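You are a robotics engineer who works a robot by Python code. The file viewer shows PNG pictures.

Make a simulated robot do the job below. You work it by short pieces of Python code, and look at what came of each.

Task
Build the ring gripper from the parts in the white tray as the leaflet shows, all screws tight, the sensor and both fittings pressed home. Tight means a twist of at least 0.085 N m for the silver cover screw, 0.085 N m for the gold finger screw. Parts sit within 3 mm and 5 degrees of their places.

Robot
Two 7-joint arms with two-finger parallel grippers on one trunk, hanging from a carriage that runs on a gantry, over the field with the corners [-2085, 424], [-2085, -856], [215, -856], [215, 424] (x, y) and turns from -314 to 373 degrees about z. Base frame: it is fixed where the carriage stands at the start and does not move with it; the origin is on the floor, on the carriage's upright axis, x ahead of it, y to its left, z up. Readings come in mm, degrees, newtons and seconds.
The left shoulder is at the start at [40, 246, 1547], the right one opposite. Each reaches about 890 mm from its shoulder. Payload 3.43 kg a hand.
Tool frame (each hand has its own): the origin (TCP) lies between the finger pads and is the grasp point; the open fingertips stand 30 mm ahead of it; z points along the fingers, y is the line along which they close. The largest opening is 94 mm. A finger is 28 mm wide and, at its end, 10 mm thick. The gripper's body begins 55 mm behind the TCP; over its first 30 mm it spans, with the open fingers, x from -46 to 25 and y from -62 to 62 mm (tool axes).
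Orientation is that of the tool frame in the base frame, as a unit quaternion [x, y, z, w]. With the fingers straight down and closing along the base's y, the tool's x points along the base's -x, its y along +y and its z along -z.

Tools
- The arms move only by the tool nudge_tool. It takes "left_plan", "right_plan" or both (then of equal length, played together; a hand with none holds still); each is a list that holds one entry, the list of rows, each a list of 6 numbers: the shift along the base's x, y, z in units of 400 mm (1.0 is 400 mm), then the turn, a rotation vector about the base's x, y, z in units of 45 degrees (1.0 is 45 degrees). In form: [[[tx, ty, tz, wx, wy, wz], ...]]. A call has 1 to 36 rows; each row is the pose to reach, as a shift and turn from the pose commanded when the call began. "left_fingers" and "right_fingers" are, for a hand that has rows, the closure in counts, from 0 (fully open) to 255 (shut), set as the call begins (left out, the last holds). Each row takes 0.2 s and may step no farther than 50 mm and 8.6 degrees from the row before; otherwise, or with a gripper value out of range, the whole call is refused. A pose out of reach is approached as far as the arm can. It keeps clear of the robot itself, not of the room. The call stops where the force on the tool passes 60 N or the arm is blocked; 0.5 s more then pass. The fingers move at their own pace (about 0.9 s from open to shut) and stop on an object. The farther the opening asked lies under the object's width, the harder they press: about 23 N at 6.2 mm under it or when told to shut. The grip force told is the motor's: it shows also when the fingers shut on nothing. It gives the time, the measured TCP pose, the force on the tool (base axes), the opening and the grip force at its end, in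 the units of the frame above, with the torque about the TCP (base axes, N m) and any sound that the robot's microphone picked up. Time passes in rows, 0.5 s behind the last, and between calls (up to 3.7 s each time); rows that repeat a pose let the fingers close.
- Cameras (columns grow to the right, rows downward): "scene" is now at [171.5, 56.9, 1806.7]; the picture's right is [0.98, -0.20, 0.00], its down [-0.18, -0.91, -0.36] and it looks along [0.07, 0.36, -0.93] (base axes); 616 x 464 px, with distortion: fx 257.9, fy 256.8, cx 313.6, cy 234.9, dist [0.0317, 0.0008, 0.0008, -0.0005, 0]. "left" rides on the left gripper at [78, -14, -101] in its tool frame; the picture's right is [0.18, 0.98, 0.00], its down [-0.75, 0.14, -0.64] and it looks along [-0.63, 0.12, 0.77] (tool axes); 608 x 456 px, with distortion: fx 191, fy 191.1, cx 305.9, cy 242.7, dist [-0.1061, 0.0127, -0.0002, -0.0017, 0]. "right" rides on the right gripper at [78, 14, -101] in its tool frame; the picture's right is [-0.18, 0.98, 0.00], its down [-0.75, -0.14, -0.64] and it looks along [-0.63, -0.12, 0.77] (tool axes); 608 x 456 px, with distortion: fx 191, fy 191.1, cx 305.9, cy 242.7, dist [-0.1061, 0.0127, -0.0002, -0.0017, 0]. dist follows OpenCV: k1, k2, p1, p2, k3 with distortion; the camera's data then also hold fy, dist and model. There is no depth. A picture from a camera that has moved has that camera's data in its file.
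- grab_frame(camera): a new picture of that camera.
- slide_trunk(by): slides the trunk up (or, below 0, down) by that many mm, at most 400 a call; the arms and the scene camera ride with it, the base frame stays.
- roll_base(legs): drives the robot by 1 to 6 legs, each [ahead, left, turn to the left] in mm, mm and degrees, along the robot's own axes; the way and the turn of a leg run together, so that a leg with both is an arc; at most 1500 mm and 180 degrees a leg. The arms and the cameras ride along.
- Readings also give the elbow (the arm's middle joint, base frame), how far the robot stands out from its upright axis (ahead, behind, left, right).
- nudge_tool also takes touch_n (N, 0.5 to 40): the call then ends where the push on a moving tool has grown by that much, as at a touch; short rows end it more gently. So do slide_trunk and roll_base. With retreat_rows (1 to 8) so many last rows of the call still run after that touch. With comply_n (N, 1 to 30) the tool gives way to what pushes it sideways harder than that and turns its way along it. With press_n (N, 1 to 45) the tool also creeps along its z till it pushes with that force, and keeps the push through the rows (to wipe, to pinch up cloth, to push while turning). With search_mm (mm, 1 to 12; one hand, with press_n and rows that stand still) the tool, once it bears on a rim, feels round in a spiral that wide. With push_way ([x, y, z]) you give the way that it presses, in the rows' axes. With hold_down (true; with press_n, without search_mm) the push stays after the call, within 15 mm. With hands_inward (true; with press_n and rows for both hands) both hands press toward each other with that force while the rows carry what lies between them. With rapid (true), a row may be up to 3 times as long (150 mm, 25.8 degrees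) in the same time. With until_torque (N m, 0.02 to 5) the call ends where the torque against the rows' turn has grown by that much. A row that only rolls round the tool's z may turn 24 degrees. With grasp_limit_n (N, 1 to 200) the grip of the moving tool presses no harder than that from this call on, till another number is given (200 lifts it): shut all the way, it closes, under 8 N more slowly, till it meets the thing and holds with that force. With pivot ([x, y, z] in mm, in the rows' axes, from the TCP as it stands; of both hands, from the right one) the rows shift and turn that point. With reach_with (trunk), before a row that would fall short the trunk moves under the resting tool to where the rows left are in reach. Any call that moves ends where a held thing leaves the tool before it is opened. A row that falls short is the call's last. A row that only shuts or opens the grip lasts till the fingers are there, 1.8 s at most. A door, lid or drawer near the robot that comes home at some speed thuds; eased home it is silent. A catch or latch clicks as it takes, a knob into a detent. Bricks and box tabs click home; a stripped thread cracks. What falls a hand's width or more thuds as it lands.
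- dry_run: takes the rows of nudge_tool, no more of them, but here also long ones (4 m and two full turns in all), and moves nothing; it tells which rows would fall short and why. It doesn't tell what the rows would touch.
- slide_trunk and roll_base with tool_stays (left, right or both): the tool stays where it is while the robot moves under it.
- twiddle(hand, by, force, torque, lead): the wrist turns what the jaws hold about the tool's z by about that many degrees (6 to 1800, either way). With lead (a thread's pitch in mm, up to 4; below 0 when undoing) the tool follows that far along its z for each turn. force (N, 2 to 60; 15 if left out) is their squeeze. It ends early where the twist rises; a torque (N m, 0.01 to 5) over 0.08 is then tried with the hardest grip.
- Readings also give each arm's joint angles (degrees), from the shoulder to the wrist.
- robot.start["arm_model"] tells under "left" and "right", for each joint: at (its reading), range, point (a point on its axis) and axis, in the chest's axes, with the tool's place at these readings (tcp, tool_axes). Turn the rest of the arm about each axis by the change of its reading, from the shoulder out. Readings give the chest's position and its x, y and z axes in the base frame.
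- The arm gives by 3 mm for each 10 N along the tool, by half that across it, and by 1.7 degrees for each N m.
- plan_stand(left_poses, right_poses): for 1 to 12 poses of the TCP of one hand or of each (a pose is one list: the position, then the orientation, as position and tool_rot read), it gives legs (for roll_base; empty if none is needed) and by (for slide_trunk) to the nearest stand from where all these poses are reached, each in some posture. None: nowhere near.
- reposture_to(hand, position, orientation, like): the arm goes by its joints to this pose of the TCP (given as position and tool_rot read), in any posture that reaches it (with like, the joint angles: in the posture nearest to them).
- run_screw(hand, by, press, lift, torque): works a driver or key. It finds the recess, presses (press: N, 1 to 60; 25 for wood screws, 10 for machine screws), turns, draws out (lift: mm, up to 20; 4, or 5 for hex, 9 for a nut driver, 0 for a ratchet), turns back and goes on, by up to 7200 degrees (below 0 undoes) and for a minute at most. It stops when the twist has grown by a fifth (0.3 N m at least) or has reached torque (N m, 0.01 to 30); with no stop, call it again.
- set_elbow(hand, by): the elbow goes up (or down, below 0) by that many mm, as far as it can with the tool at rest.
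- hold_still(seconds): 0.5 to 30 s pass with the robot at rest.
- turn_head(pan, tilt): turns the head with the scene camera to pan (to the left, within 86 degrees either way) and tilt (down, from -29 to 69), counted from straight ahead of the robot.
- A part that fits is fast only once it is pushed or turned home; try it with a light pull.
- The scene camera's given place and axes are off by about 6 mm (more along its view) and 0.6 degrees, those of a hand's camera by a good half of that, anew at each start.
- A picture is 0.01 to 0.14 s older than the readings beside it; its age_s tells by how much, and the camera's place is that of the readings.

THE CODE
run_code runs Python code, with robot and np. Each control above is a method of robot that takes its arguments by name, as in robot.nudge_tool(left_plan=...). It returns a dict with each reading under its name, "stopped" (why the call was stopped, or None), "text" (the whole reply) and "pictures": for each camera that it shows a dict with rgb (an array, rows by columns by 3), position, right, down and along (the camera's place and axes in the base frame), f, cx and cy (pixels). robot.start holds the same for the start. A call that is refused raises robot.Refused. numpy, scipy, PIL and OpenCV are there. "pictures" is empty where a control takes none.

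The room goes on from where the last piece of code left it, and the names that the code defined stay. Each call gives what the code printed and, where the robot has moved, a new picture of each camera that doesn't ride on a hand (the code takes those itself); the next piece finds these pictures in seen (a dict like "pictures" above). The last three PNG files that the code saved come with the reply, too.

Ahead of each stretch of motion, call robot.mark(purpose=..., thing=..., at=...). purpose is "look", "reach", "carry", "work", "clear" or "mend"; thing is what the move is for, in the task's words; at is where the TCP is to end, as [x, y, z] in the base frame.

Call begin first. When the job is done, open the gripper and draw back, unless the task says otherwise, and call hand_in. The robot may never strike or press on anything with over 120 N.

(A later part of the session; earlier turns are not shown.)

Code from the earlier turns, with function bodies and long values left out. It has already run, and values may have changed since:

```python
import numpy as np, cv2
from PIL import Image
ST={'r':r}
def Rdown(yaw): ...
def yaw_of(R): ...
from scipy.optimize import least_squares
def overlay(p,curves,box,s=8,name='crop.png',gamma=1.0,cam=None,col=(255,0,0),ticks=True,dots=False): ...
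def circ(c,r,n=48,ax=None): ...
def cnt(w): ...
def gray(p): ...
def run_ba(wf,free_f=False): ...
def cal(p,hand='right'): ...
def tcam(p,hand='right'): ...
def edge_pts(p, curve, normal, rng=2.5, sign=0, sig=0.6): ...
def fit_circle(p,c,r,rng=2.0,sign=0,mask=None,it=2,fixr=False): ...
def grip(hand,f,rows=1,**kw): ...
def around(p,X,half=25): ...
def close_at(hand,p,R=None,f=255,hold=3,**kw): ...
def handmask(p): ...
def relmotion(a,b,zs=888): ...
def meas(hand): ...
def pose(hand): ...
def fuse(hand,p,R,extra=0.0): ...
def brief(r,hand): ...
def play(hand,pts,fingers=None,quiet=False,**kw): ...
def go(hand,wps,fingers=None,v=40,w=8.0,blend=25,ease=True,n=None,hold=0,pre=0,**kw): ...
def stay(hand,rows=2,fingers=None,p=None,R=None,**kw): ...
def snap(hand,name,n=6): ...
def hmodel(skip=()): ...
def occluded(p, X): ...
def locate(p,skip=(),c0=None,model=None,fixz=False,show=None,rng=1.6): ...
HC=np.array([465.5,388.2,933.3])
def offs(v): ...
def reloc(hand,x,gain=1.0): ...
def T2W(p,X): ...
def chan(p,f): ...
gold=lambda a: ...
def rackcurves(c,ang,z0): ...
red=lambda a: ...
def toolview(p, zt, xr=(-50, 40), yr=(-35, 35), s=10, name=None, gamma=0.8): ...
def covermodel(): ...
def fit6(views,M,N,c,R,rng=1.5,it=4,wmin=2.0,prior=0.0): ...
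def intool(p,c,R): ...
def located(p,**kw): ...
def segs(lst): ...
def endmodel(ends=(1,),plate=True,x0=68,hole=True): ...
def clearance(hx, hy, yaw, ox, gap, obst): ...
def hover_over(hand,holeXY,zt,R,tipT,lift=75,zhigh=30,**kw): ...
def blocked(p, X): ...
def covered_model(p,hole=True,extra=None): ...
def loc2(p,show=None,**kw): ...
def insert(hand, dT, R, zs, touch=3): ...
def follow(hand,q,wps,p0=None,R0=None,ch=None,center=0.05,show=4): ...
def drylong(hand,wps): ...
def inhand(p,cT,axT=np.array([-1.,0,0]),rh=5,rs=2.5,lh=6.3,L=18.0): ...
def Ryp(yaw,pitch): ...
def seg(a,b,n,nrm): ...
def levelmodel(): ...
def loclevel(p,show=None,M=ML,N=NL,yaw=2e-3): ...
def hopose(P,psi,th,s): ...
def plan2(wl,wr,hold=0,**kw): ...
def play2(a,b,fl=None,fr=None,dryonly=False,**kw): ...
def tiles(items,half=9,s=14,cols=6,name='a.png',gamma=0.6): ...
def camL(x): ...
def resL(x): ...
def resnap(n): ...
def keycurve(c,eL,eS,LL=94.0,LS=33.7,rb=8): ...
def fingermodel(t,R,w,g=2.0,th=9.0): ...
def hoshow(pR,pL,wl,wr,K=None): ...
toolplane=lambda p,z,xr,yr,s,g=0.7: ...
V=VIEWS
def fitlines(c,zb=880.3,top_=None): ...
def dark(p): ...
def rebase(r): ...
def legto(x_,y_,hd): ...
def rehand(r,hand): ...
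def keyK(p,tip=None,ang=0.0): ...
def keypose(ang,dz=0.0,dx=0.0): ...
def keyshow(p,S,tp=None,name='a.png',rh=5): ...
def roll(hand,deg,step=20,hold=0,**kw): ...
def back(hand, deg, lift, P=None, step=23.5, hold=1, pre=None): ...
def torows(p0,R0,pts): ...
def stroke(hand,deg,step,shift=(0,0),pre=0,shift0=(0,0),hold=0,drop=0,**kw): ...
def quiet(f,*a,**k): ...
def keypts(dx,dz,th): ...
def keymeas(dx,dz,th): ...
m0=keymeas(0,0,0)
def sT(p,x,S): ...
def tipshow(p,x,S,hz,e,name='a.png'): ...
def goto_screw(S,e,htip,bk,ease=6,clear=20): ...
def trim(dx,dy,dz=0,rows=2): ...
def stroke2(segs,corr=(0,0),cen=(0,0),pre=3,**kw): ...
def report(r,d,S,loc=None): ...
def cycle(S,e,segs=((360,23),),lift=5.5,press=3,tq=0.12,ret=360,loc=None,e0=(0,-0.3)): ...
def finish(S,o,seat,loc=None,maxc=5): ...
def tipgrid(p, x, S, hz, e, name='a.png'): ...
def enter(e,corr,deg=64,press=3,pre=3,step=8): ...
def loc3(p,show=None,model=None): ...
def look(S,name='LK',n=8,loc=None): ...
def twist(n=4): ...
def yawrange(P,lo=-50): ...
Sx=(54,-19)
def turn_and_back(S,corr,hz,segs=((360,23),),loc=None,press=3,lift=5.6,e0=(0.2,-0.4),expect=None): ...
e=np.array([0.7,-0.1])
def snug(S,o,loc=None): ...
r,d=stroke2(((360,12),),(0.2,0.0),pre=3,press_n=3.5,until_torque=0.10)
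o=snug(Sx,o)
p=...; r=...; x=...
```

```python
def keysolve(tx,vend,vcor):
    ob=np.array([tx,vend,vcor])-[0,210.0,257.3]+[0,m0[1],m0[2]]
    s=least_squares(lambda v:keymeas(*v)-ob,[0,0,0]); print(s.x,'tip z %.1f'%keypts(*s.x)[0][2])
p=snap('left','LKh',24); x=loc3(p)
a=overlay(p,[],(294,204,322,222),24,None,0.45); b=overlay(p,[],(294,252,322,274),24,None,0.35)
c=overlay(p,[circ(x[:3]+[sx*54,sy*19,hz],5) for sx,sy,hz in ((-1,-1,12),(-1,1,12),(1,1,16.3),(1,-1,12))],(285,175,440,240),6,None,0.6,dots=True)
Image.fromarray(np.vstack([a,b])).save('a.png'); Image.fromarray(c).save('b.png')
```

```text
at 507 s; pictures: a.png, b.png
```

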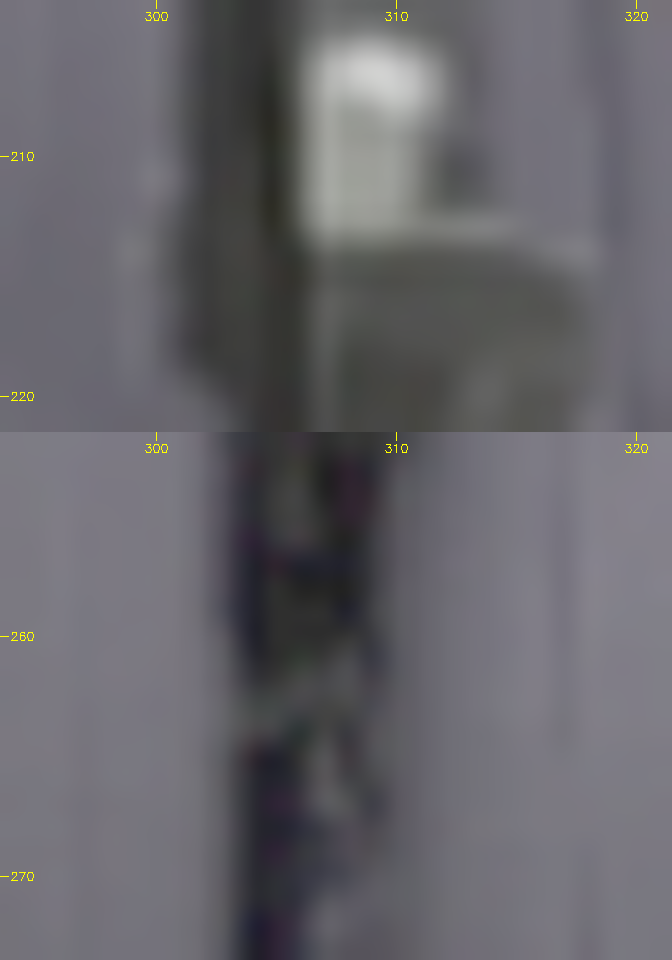

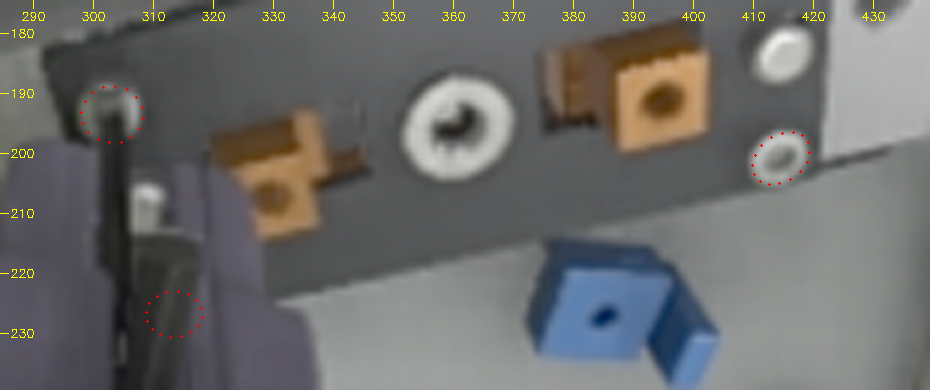

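```python
keysolve(-1.3,213.3,262.8); ktz=68.5
tipgrid(p,x,Sx,12.2,np.array([-1.0,0.0]))
```

```text
[ 0.98 -5.49 -1.39] tip z 69.5
axis in tool [-0.42 -0.71] tip guess [-1.  0.] tip height 14.54
at 507 s; pictures: a.png
```

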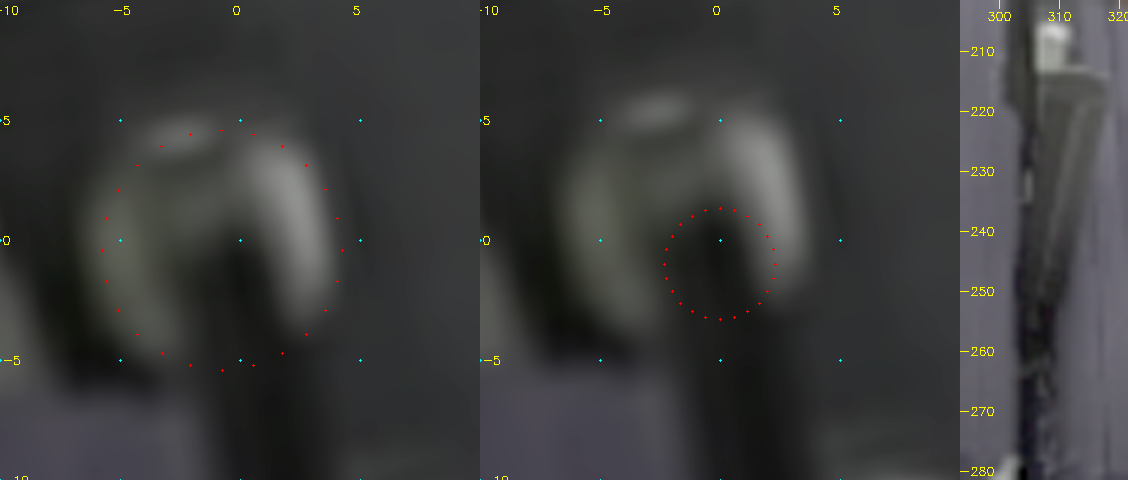

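```python
ktz=69.0; r=trim(0.7,-0.8,0,1); p,x,a,h_=look(Sx,'LKh',16); tipgrid(p,x,Sx,12.2,np.array([-1.2,-0.35]))
```

```text
(by the readings: tip height 14.4)
axis in tool [-1.89  0.16] tip guess [-1.2  -0.35] tip height 13.88
at 507 s; pictures: scene, a.png
```

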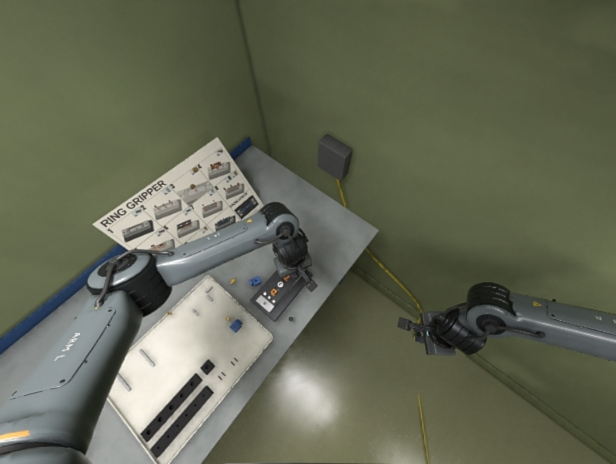

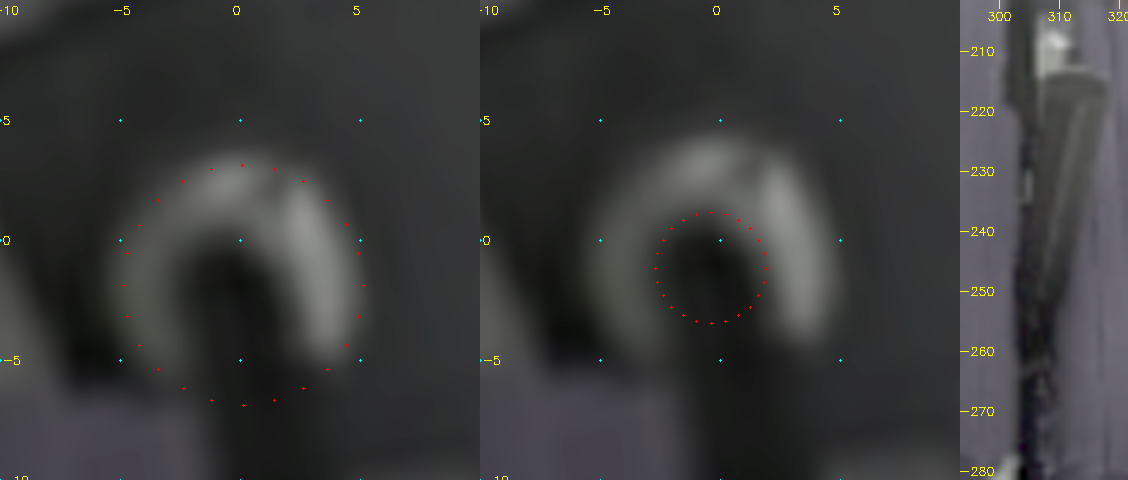

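```python
e=np.array([-1.4,-0.3]); r,d=enter(e,(0,0.1),deg=64,press=3.5,pre=3); o=report(r,d,Sx)
if not r['stopped'] and o[3]<10.8:
    r,d2=stroke2(((296,10),),pre=0,cen=o[2]-[0.3,-0.3],until_torque=0.10); o=report(r,d+d2,Sx)
o=snug(Sx,o); tipgrid(o[0],o[1],Sx,12,o[2])
```

```text
(by the readings: tip height 10.6)
t 510.0 turned 64 stop None F [-1.1, 0.4, 4.2] T [0.03, 0.04, 0.01] w 8.3 j7 111.2 | axis [-0.74  0.76] tip height 10.22 []
   (by the readings: tip height 9.0)
t 513.4 turned 189 stop stopped in row 15 (left hand): the torque grew by the amount asked; the commanded pose is now the measured one F [-0.1, -0.1, -0.7] T [-0.16, -0.13, 0.28] w 9.2 j7 -2.8 | axis [ 1.25 -0.54] tip height 8.36 []
   (by the readings: tip height 8.7)
t 517.4 turned 26 stop None F [0.6, -1.4, 0.2] T [-0.11, -0.11, 0.23] w 12.1 j7 -26.5 | axis [ 1.34 -0.44] tip height 8.37 []
axis in tool [ 1.34 -0.44] tip guess [ 1.34 -0.44] tip height 8.37
at 517 s; pictures: scene, a.png
```

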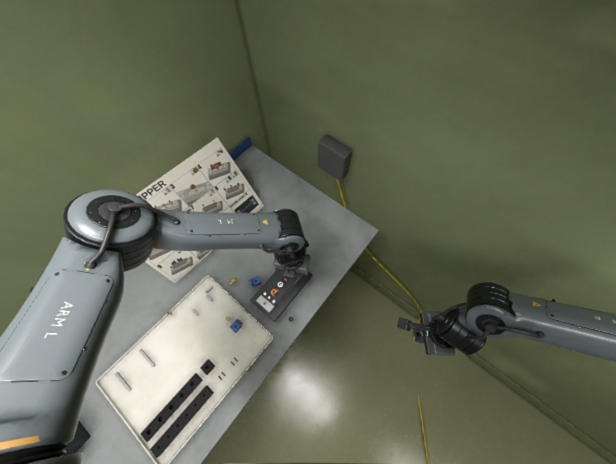

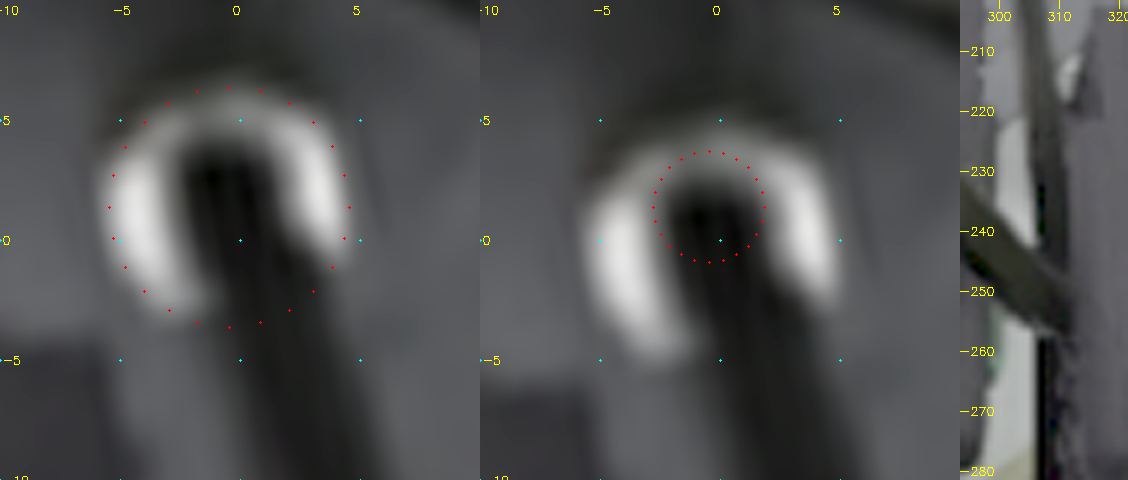

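```python
a=overlay(V['LKe'],[],(255,180,345,280),7,None,0.5)
robot.mark(purpose='mend',thing='hex key',at=pose('left')[0].tolist())
t,R=pose('left'); y0=yaw_of(R)
r=quiet(play,'left',[(t,Rdown(y0+v)) for v in np.linspace(4,34,8)]); o=report(r,0,Sx)
b=overlay(o[0],[],(255,180,345,280),7,None,0.5); Image.fromarray(np.hstack([a,b])).save('a.png')
```

```text
(by the readings: tip height 8.1)
t 519.4 turned 0 stop None F [0.3, -0.2, 0.3] T [0.02, 0.03, 0.04] w 8.4 j7 4.0 | axis [1.67 0.26] tip height 8.88 []
at 519 s; pictures: scene, a.png
```

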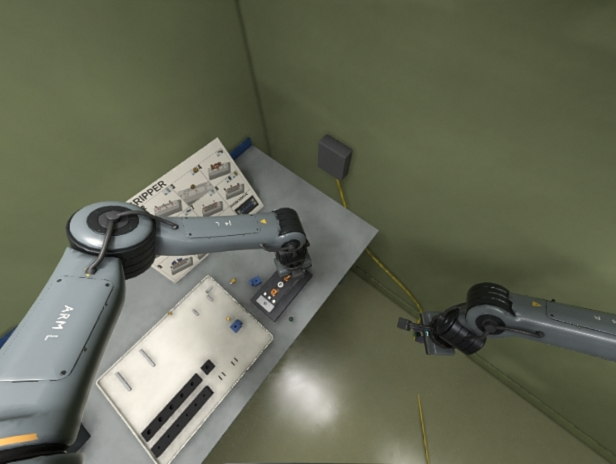

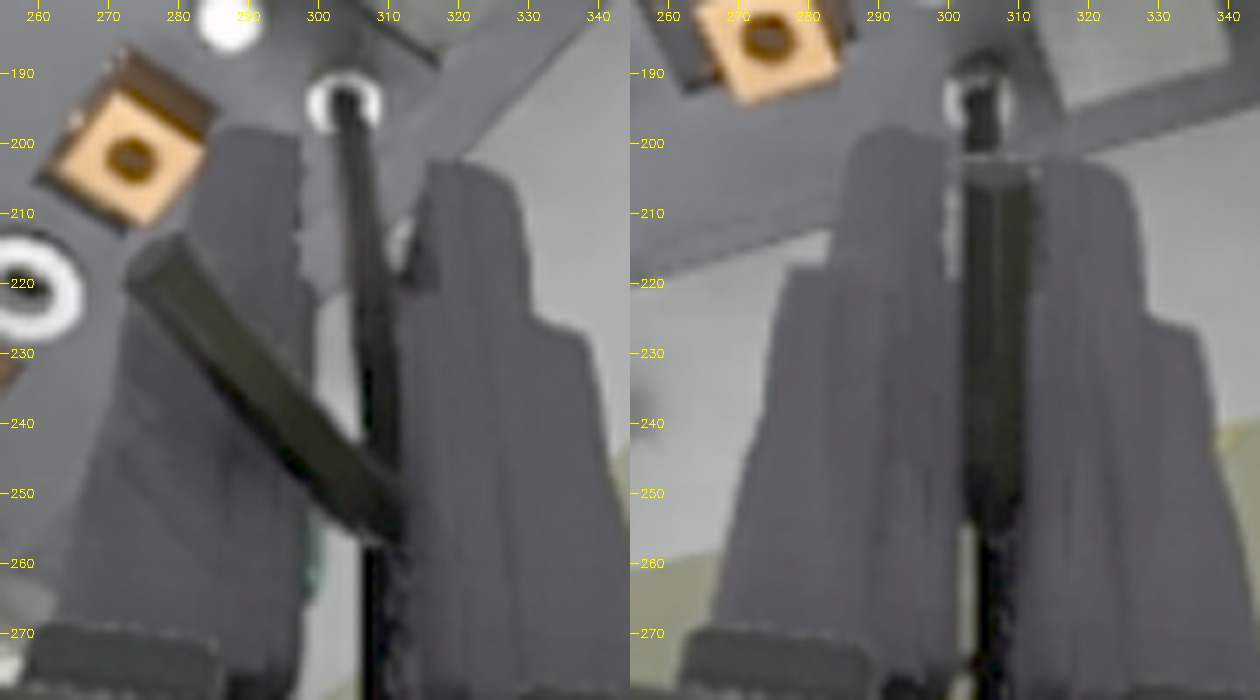

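```python
keysolve(1.5,202.3,255.5)
r=stay('left',2,fingers=cnt(11.8))
p,x,a,h_=look(Sx,'LKg',14); print(a,h_)
Image.fromarray(np.hstack([overlay(p,[],(285,178,330,275),9,None,0.45),overlay(V['LKe'],[],(285,178,330,275),9,None,0.45)])).save('a.png')
```

```text
[ 6.12 -4.63 -2.82] tip z 70.3
left t 520.2 p [517.7, 369.2, 1011.2] inn [-0.3, -1.6, 0.9] yaw 61.5 z [0.001, 0.004, -1.0] F [-0.4, 0.1, 0.4] T [-0.02, -0.02, -0.01] w 11.6 f 0.0 q [76, 13, -114, 84, -62, -11, 4]
   >> None ["left joints allow a turn about the tool's z of: [190.0, -180.0]"]
   (by the readings: tip height 9.6)
[1.78 0.09] 8.801590160573483
at 520 s; pictures: scene, a.png
```

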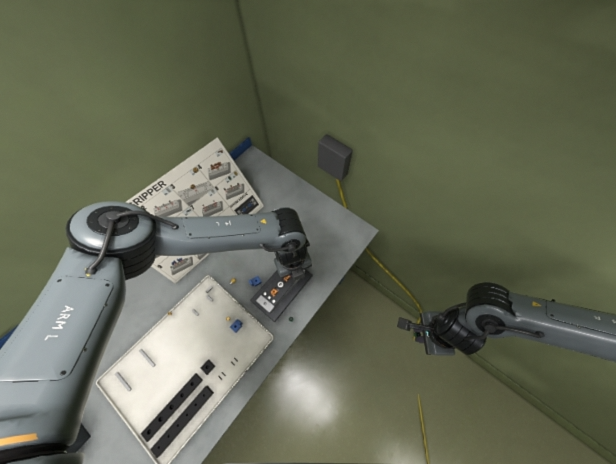

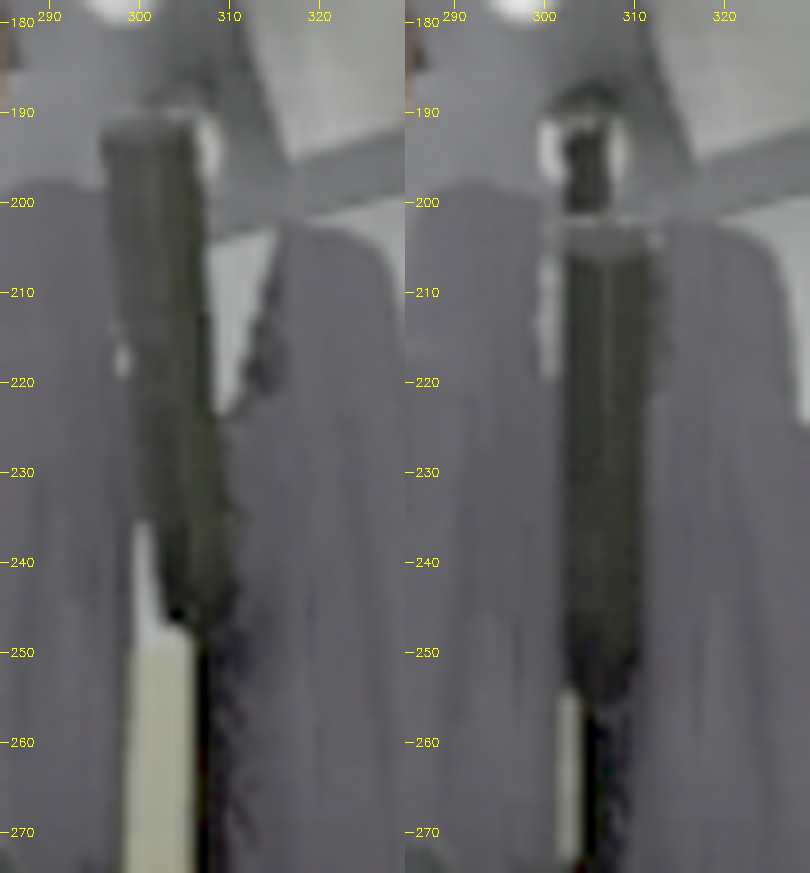

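```python
def keysolve(tx,vend,vcor):
    ob=np.array([tx,vend,vcor])-[0,210.0,257.3]+[0,m0[1],m0[2]]
    s=least_squares(lambda v:keymeas(*v)-ob,[0,0,0]); print(s.x,'tip z %.1f'%keypts(*s.x)[0][2]); return s.x
ks=keysolve(1.7,190.3,247.3)
t,R=pose('left'); y0=yaw_of(R); Rn=Rdown(y0+7); q=t+R.apply([ks[0],0.3,-4.0])
r=play('left',[((t+q)/2,Rdown(y0+3.5)),(q,Rn),(q,Rn)])
p,x,a,h_=look(Sx,'LKg2',14); print(a,h_)
Image.fromarray(overlay(p,[],(285,178,330,275),9,None,0.45)).save('a.png')
```

```text
[10.91 -2.83 -5.62] tip z 71.7
left t 521.0 p [523.3, 378.6, 1015.1] inn [0.7, -0.3, -0.9] yaw 68.2 z [0.001, -0.006, -1.0] F [0.4, 0.4, 1.3] T [0.03, 0.04, 0.03] w 11.6 f 0.1 q [75, 14, -112, 82, -62, -11, 9]
   >> None ["left joints allow a turn about the tool's z of: [200.0, -180.0]"]
   (by the readings: tip height 12.1)
[-9.08 -1.23] 12.208244002903257
at 521 s; pictures: scene, a.png
```

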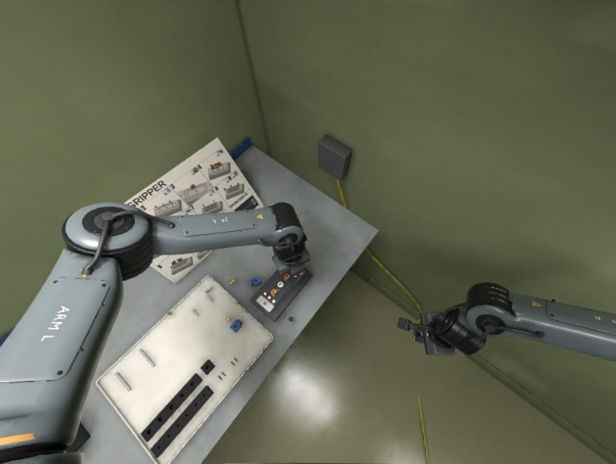

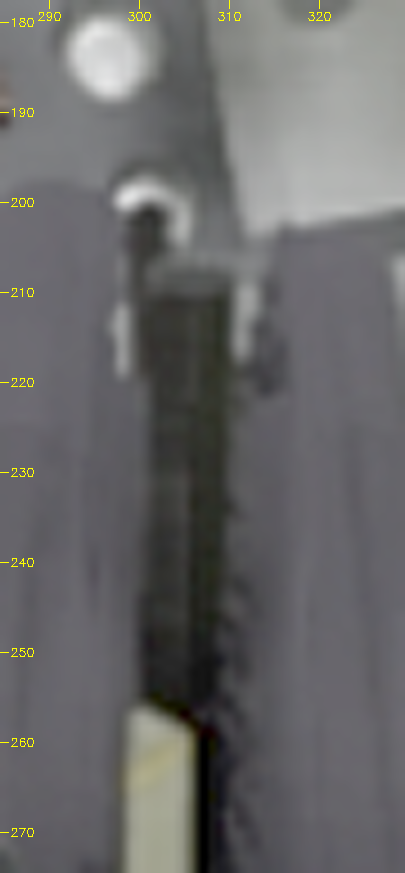

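```python
ks=keysolve(-9.1,206.3,257.5)
r=stay('left',2,fingers=255)
t,R=pose('left'); Rv=Rdown(yaw_of(R)); q=t+Rv.apply([-10.0,-0.9,0.2])
r=play('left',[(t+(q-t)*f,Rv) for f in (0.3,0.7,1,1)])
p,x,a,h_=look(Sx,'LKg3',16); print(a,h_)
Image.fromarray(overlay(p,[],(285,178,330,275),9,None,0.45)).save('a.png')
```

```text
[ 1.21 -1.28 -6.3 ] tip z 73.2
left t 522.0 p [523.4, 378.5, 1015.0] inn [0.6, -0.2, -0.7] yaw 68.2 z [0.001, -0.006, -1.0] F [-0.8, -0.4, 0.1] T [-0.02, 0.01, -0.01] w 8.1 f 23.1 q [75, 14, -112, 82, -62, -11, 9]
   >> None ["left joints allow a turn about the tool's z of: [200.0, -180.0]"]
left t 523.3 p [518.9, 369.6, 1015.0] inn [0.2, 0.2, 1.7] yaw 68.2 z [-0.002, 0.001, -1.0] F [1.0, -0.2, 2.1] T [0.1, -0.02, 0.06] w 8.0 f 23.5 q [75, 14, -112, 84, -63, -12, 10]
   >> None ["left joints allow a turn about the tool's z of: [200.0, -170.0]"]
   (by the readings: tip height 14.2)
[-0.19 -0.11] 13.885674444056349
at 523 s; pictures: scene, a.png
```

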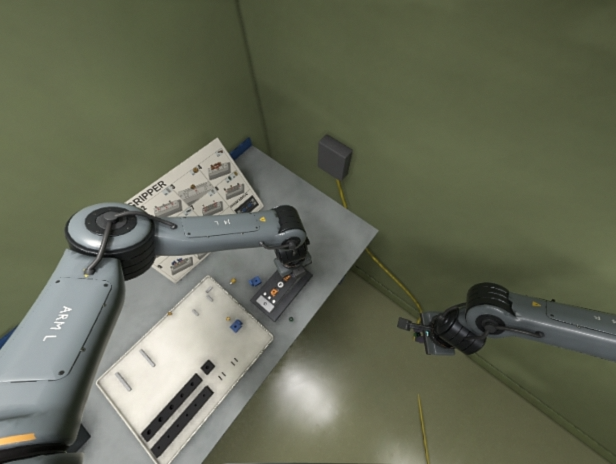

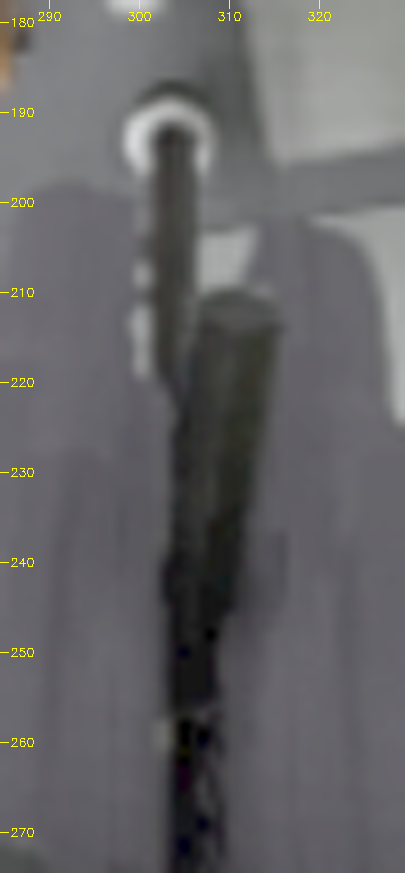

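```python
ktz=74.4; Sx=(54,19); e=np.array([-0.2,-0.3]); look.x=np.r_[HC,0]
bk=yawrange(HC+[*Sx,19+ktz]); print(bk,yaw_of(pose('left')[1])+bk)
robot.mark(purpose='reach',thing='silver cover screw',at=(HC+[*Sx,19+ktz]).tolist())
r=goto_screw(Sx,e,19.3,bk-6,ease=0.01,clear=19.3)
p,x,a,h_=look(Sx,'LKh',14); tipgrid(p,x,Sx,16.3,e)
```

```text
181.5 249.73703127251042
left t 526.1 p [519.4, 407.4, 1026.7] inn [0.7, 0.5, -0.6] yaw -116.3 z [-0.0, -0.001, -1.0] F [-0.8, -0.4, 0.4] T [0.0, -0.01, 0.03] w 8.0 f 22.5 q [63, 20, -89, 80, -76, -23, 172]
   >> None ["left joints allow a turn about the tool's z of: [360.0, 0.0]"]
   (by the readings: tip height 18.7)
axis in tool [-0.11  0.46] tip guess [-0.2 -0.3] tip height 17.99
at 526 s; pictures: scene, a.png
```

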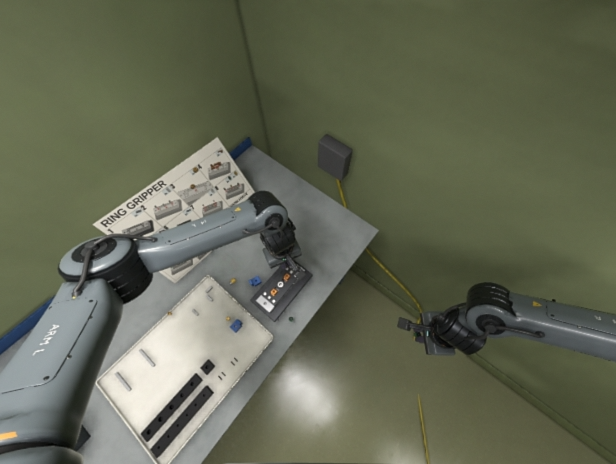

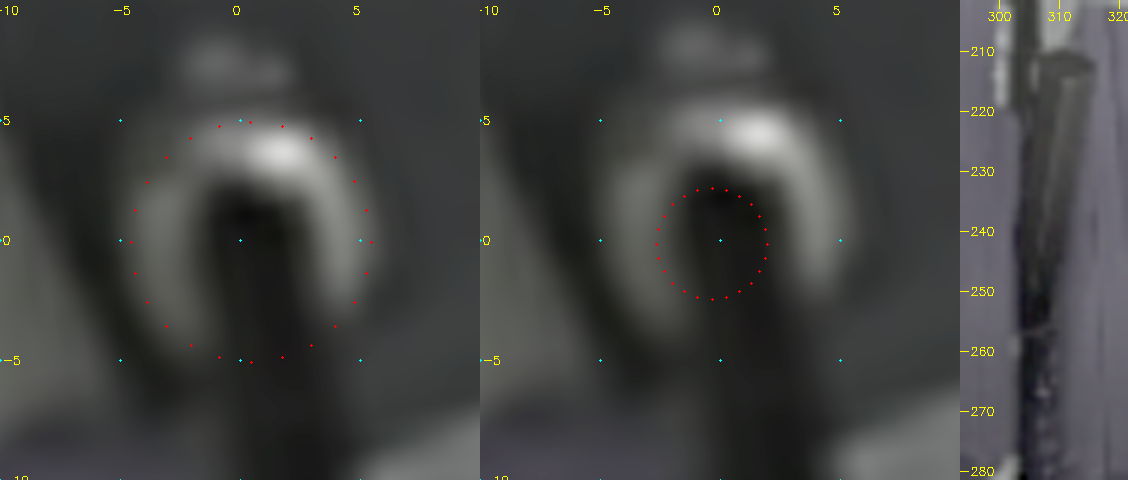

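```python
robot.mark(purpose='work',thing='silver cover screw',at=(HC+[*Sx,9+ktz]).tolist())
e=np.array([0.7,0.4]); r,d=enter(e,(-0.6,0),deg=96,press=4,pre=3); o=report(r,d,Sx)
if o[3]<14.2:
    r,d=stroke2(((264,23),),pre=0,cen=o[2]-[0.2,-0.2] if np.linalg.norm(o[2]-[0.2,-0.2])>0.8 else (0,0),press_n=3,until_torque=0.10); o=report(r,d,Sx)
    r=back('left',360,6.5); p,x,a,h_=look(Sx,'LKh',14); tipgrid(p,x,Sx,15.4,o[2])
else: tipgrid(o[0],o[1],Sx,16.1,o[2])
```

```text
(by the readings: tip height 13.3)
t 529.6 turned 96 stop None F [0.2, 0.3, 2.5] T [0.0, -0.01, -0.01] w 8.0 j7 81.5 | axis [1.51 0.24] tip height 12.98 []
   (by the readings: tip height 13.0)
t 533.1 turned 264 stop None F [0.8, 0.1, 3.0] T [-0.02, -0.01, 0.04] w 8.0 j7 -157.0 | axis [0.12 0.39] tip height 11.64 []
   (by the readings: tip height 18.0)
axis in tool [0.21 0.04] tip guess [0.12 0.39] tip height 17.07
at 537 s; pictures: scene, a.png
```

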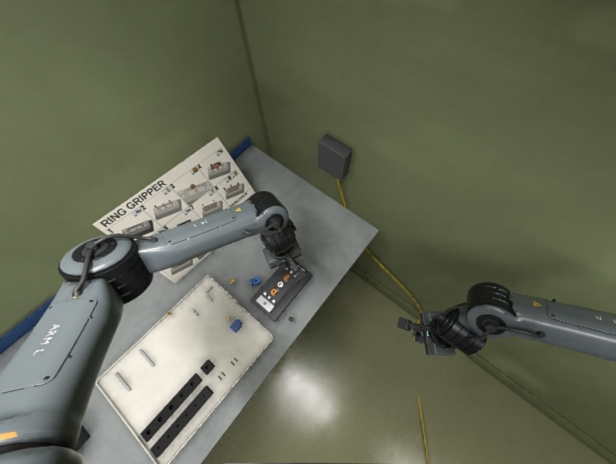

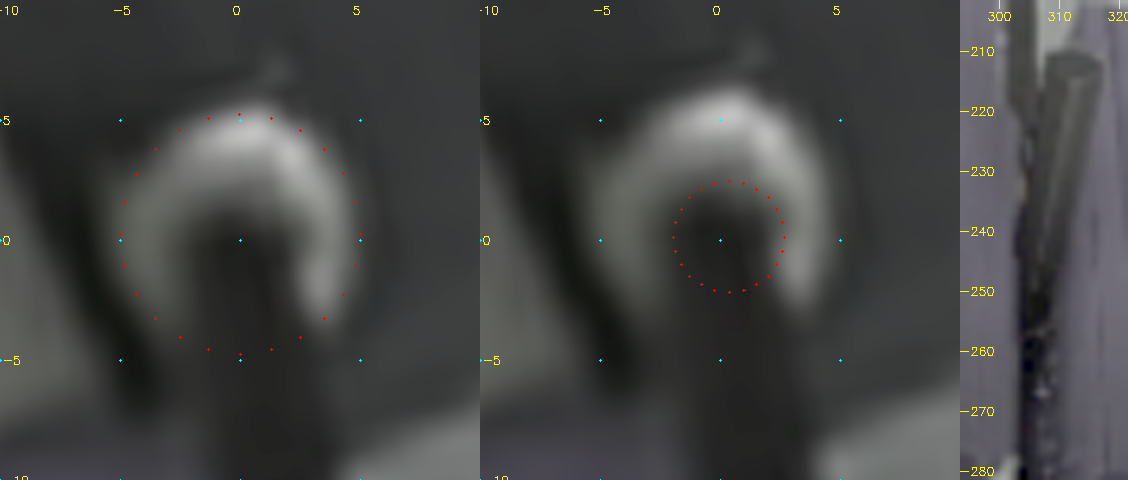

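```python
def turn_and_back(S,corr,hz,segs=((46,12),(314,23)),loc=None,press=3.5,lift=6.3,e0=(0.2,-0.2)):
    r,d=stroke2(segs,corr,pre=3,press_n=press,until_torque=0.10); o=report(r,d,S,loc)
    if r['stopped'] or o[3]>hz-1.2:
        tipgrid(o[0],o[1],S,hz,o[2]); return o
    e=o[2].copy(); t,R=pose('left')
    if np.linalg.norm(e-e0)>1.0:
        quiet(play,'left',[(t+Rdown(yaw_of(R)).apply([*(e-e0),0]),Rdown(yaw_of(R)))]); e=np.array(e0)
    r=back('left',360,max(lift-(o[3]-(hz-3.3)),4.5) if o[3]>hz-3.3 else lift+min(hz-3.3-o[3],1)); p,x,a,h_=look(S,'LKh',14,loc); tipgrid(p,x,S,hz,e); return o
o=turn_and_back(Sx,(0.55,-0.1),14.4)
```

```text
(by the readings: tip height 10.0)
t 542.3 turned 360 stop None F [-0.7, 0.0, 3.9] T [0.01, 0.04, 0.05] w 8.0 j7 -157.0 | axis [-0.51  0.19] tip height 10.40 []
   (by the readings: tip height 16.3)
axis in tool [-0.18  1.1 ] tip guess [-0.51  0.19] tip height 15.82
at 546 s; pictures: scene, a.png
```

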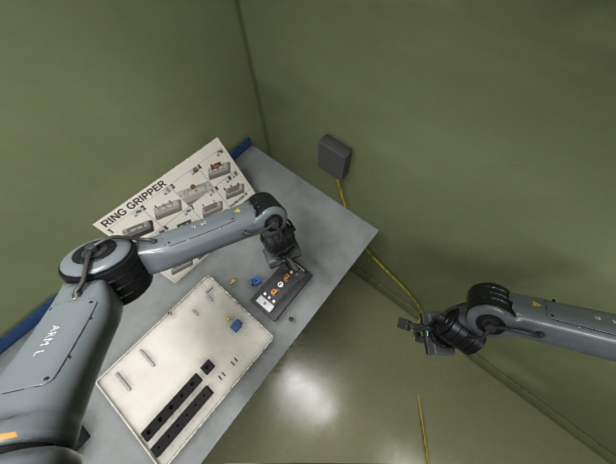

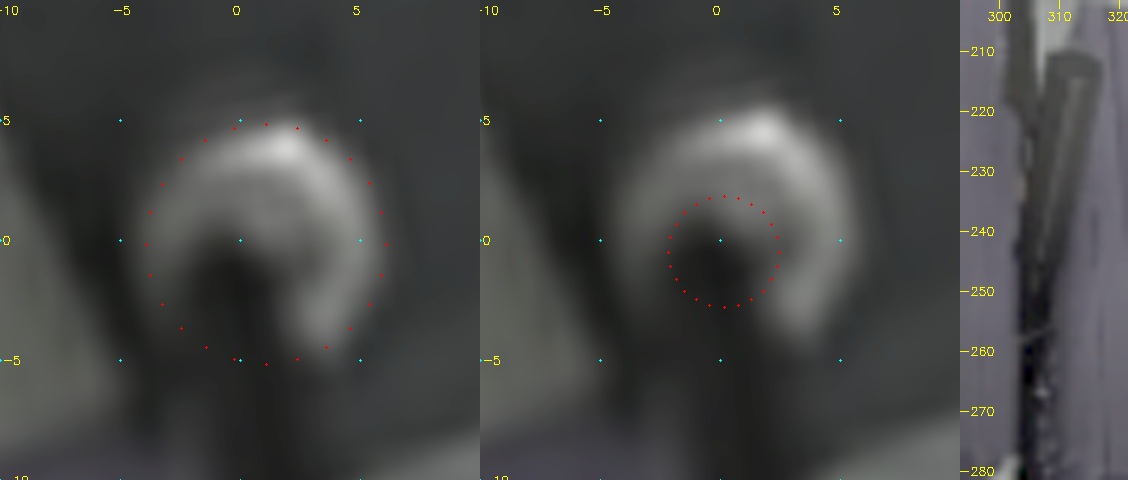

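```python
r=trim(1.0,1.15,0,1); p,x,a,h_=look(Sx,'LKh',16); tipgrid(p,x,Sx,14.4,np.array([-1.5,-0.4]))
```

```text
(by the readings: tip height 16.1)
axis in tool [-0.58 -0.32] tip guess [-1.5 -0.4] tip height 15.86
at 547 s; pictures: scene, a.png
```

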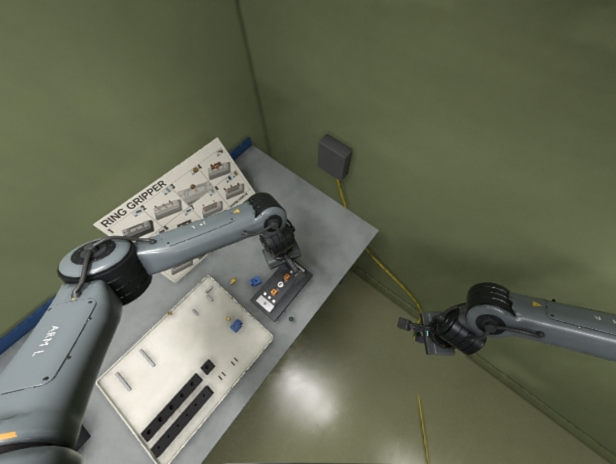

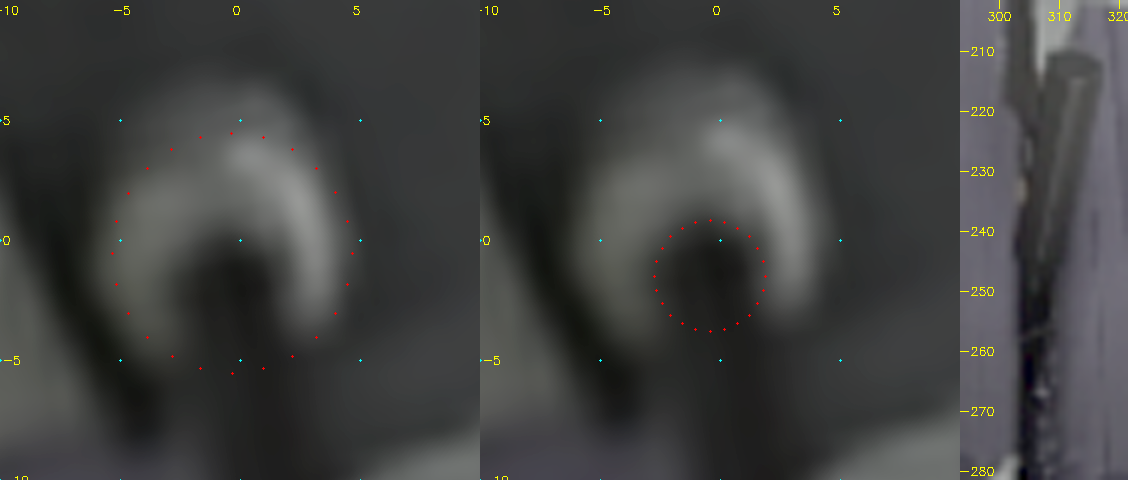

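```python
def enter_turn(S,e,corr,hz,loc=None,step=23,lift=6.3,press=3.5):
    r,d=enter(e,corr,deg=48,press=press,pre=3); o=report(r,d,S,loc)
    if r['stopped'] or o[3]>hz-0.9: tipgrid(o[0],o[1],S,hz+0.9,o[2]); return o
    cen=o[2]-[0.6,-0.2]
    r,d2=stroke2(((312,step),),pre=0,cen=cen if np.linalg.norm(cen)>0.6 else (0,0),press_n=3,until_torque=0.10); o=report(r,d+d2,S,loc)
    if r['stopped']: tipgrid(o[0],o[1],S,hz,o[2]); return o
    r=back('left',360,float(np.clip(hz+3.0-o[3],4.5,7.5))); p,x,a,h_=look(S,'LKh',14,loc); tipgrid(p,x,S,hz,o[2]); return o
o=enter_turn(Sx,np.array([-1.5,-0.5]),(0.6,-0.2),13.4)
```

```text
(by the readings: tip height 9.9)
t 549.2 turned 48 stop None F [-1.1, 0.1, 4.1] T [-0.04, 0.02, 0.03] w 8.0 j7 126.0 | axis [-1.27  0.11] tip height 10.45 []
   (by the readings: tip height 9.3)
t 553.1 turned 360 stop None F [-0.1, -0.3, 3.8] T [0.0, -0.02, 0.02] w 8.0 j7 -157.2 | axis [ 0.54 -0.43] tip height 9.28 []
   (by the readings: tip height 16.6)
axis in tool [ 1.36 -0.21] tip guess [ 0.54 -0.43] tip height 15.70
at 557 s; pictures: scene, a.png
```

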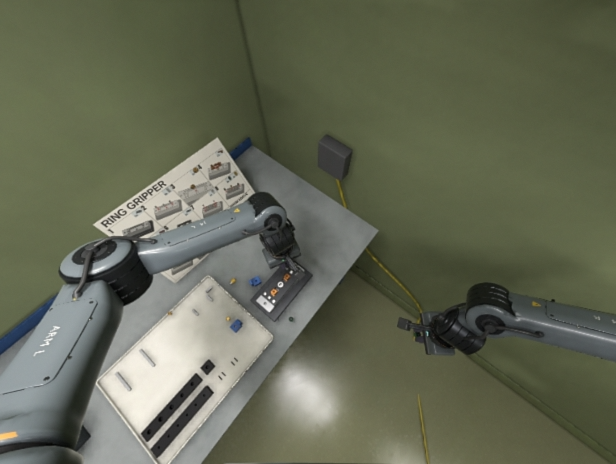

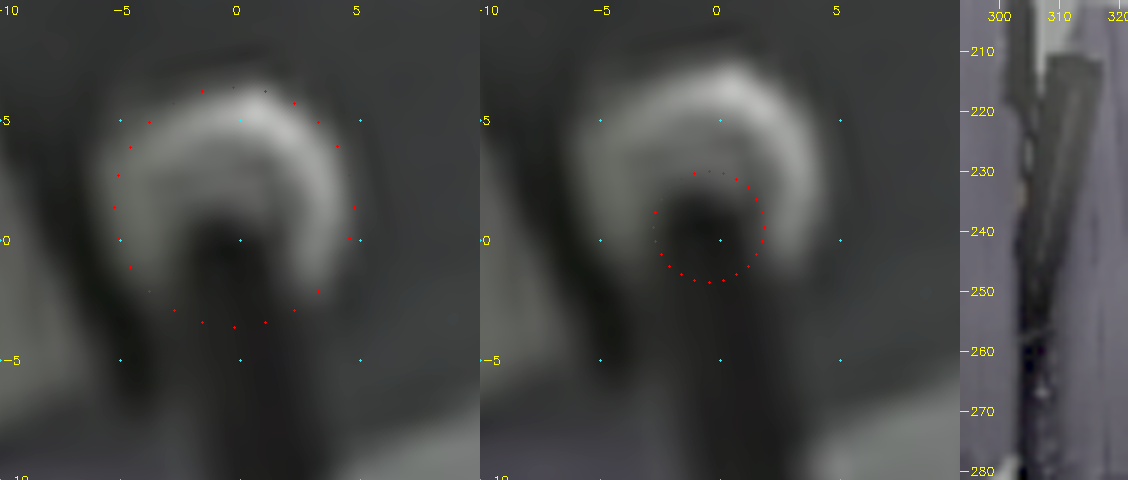

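```python
o=enter_turn(Sx,np.array([0.2,-0.6]),(1.0,0.0),12.4,step=12)
```

```text
(by the readings: tip height 9.5)
t 559.6 turned 48 stop None F [-0.8, -0.2, 2.9] T [-0.01, 0.05, 0.02] w 8.0 j7 125.3 | axis [0.92 0.09] tip height 9.52 []
   (by the readings: tip height 9.3)
t 565.3 turned 360 stop None F [-1.2, -0.3, 2.7] T [0.0, 0.06, 0.02] w 8.0 j7 -157.3 | axis [ 0.48 -0.1 ] tip height 7.92 []
   (by the readings: tip height 15.7)
axis in tool [0.71 0.13] tip guess [ 0.48 -0.1 ] tip height 14.79
at 570 s; pictures: scene, a.png
```

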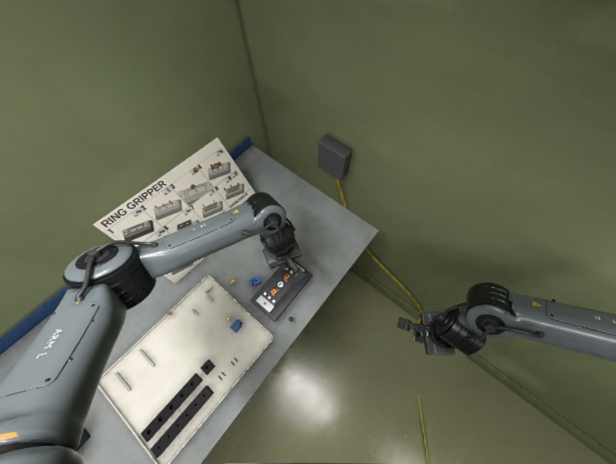

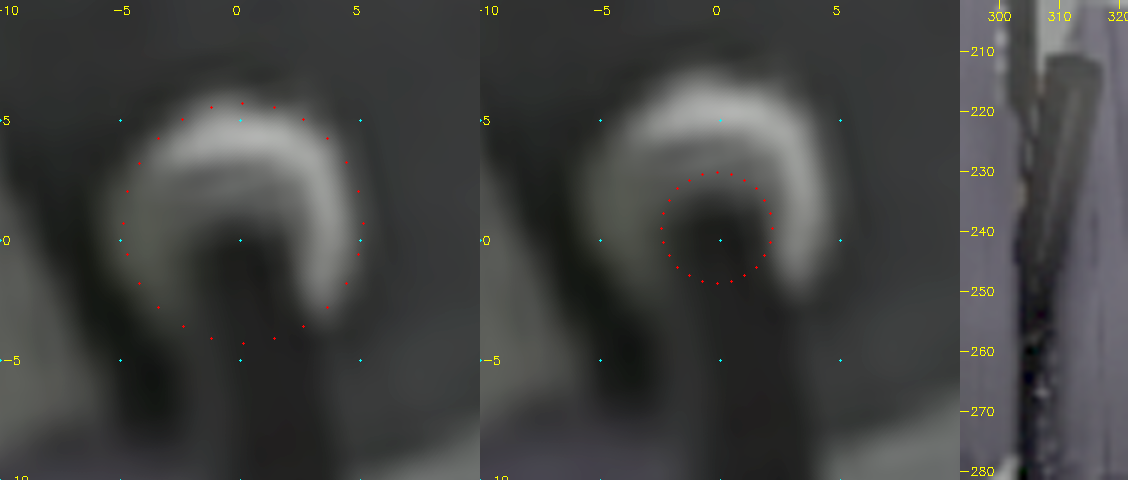

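```python
def snug(S,o,loc=None):
    if not (o[4]['stopped'] and 'torque' in o[4]['stopped']): return o
    tw=ST['r']['left_torque'][2]
    if tw>0.17 or ST['r']['left_grip_width']>8.7: return o
    if tw<0.07:
        r,d=stroke2(((14,1.5),),pre=0,until_torque=0.13); o=report(r,d,S,loc)
        if not r['stopped']: return o
        tw=r['left_torque'][2]
    if tw<0.15:
        r,d=stroke2(((2.4,1.2),),pre=0); o=report(r,d,S,loc)
    return o
r,d=stroke2(((264,8),),(0.7,-0.1),pre=3,press_n=3,until_torque=0.10); o=report(r,d,Sx); o=snug(Sx,o); tipgrid(o[0],o[1],Sx,12,o[2])
```

```text
(by the readings: tip height 10.4)
t 577.2 turned 264 stop None F [0.1, -1.0, 3.8] T [-0.01, -0.03, 0.01] w 8.0 j7 -73.6 | axis [ 0.09 -1.66] tip height 8.99 []
axis in tool [ 0.09 -1.66] tip guess [ 0.09 -1.66] tip height 8.99
at 577 s; pictures: scene, a.png
```

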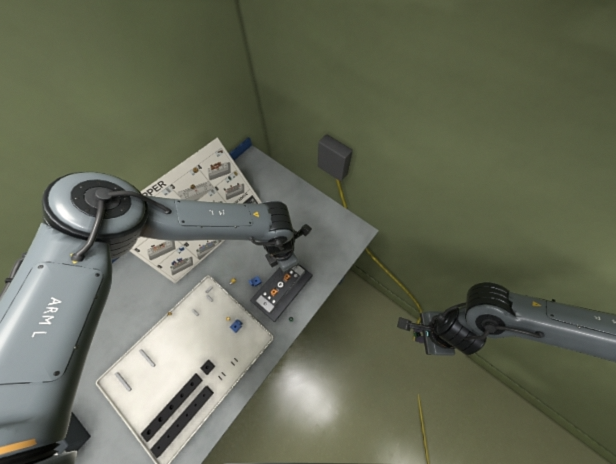

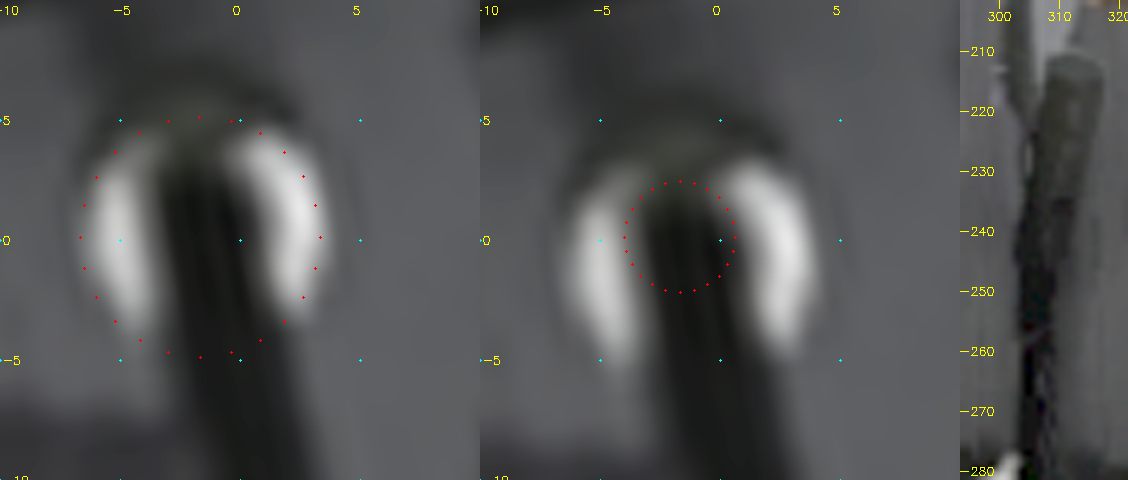

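```python
r,d=stroke2(((96,7),),pre=0,cen=(0,-1.2),press_n=4,until_torque=0.10); o=report(r,264+d,Sx); o=snug(Sx,o); tipgrid(o[0],o[1],Sx,12,o[2])
```

```text
(by the readings: tip height 8.6)
t 580.6 turned 360 stop None F [-0.1, 0.3, 2.5] T [-0.02, 0.03, 0.01] w 8.0 j7 -157.1 | axis [0.9  0.23] tip height 7.67 []
axis in tool [0.9  0.23] tip guess [0.9  0.23] tip height 7.67
at 581 s; pictures: scene, a.png
```

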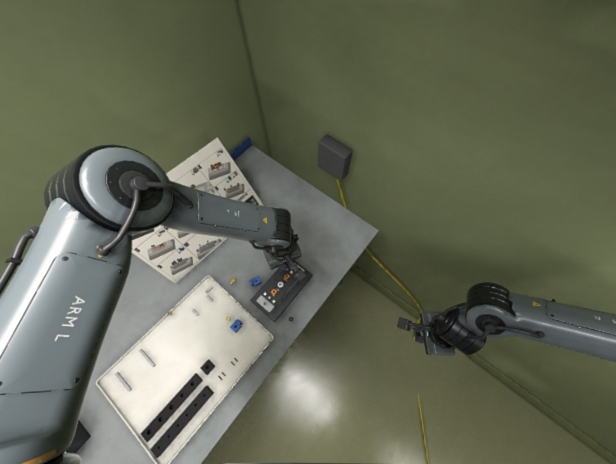

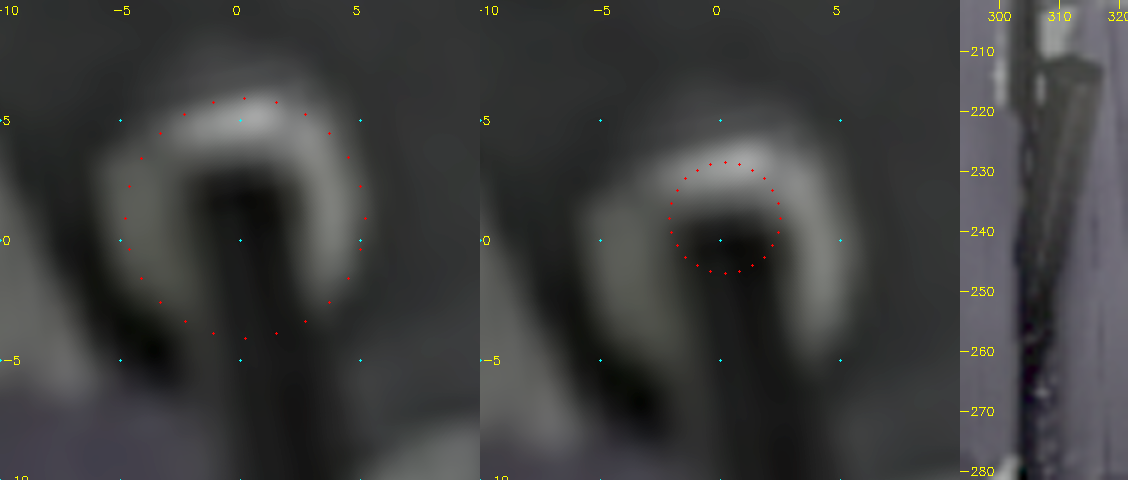

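```python
r=back('left',360,7.0); p,x,a,h_=look(Sx,'LKh',14); tipgrid(p,x,Sx,12.2,np.array([0.5,0]))
```

```text
(by the readings: tip height 13.8)
axis in tool [0.92 0.2 ] tip guess [0.5 0. ] tip height 14.01
at 585 s; pictures: scene, a.png
```

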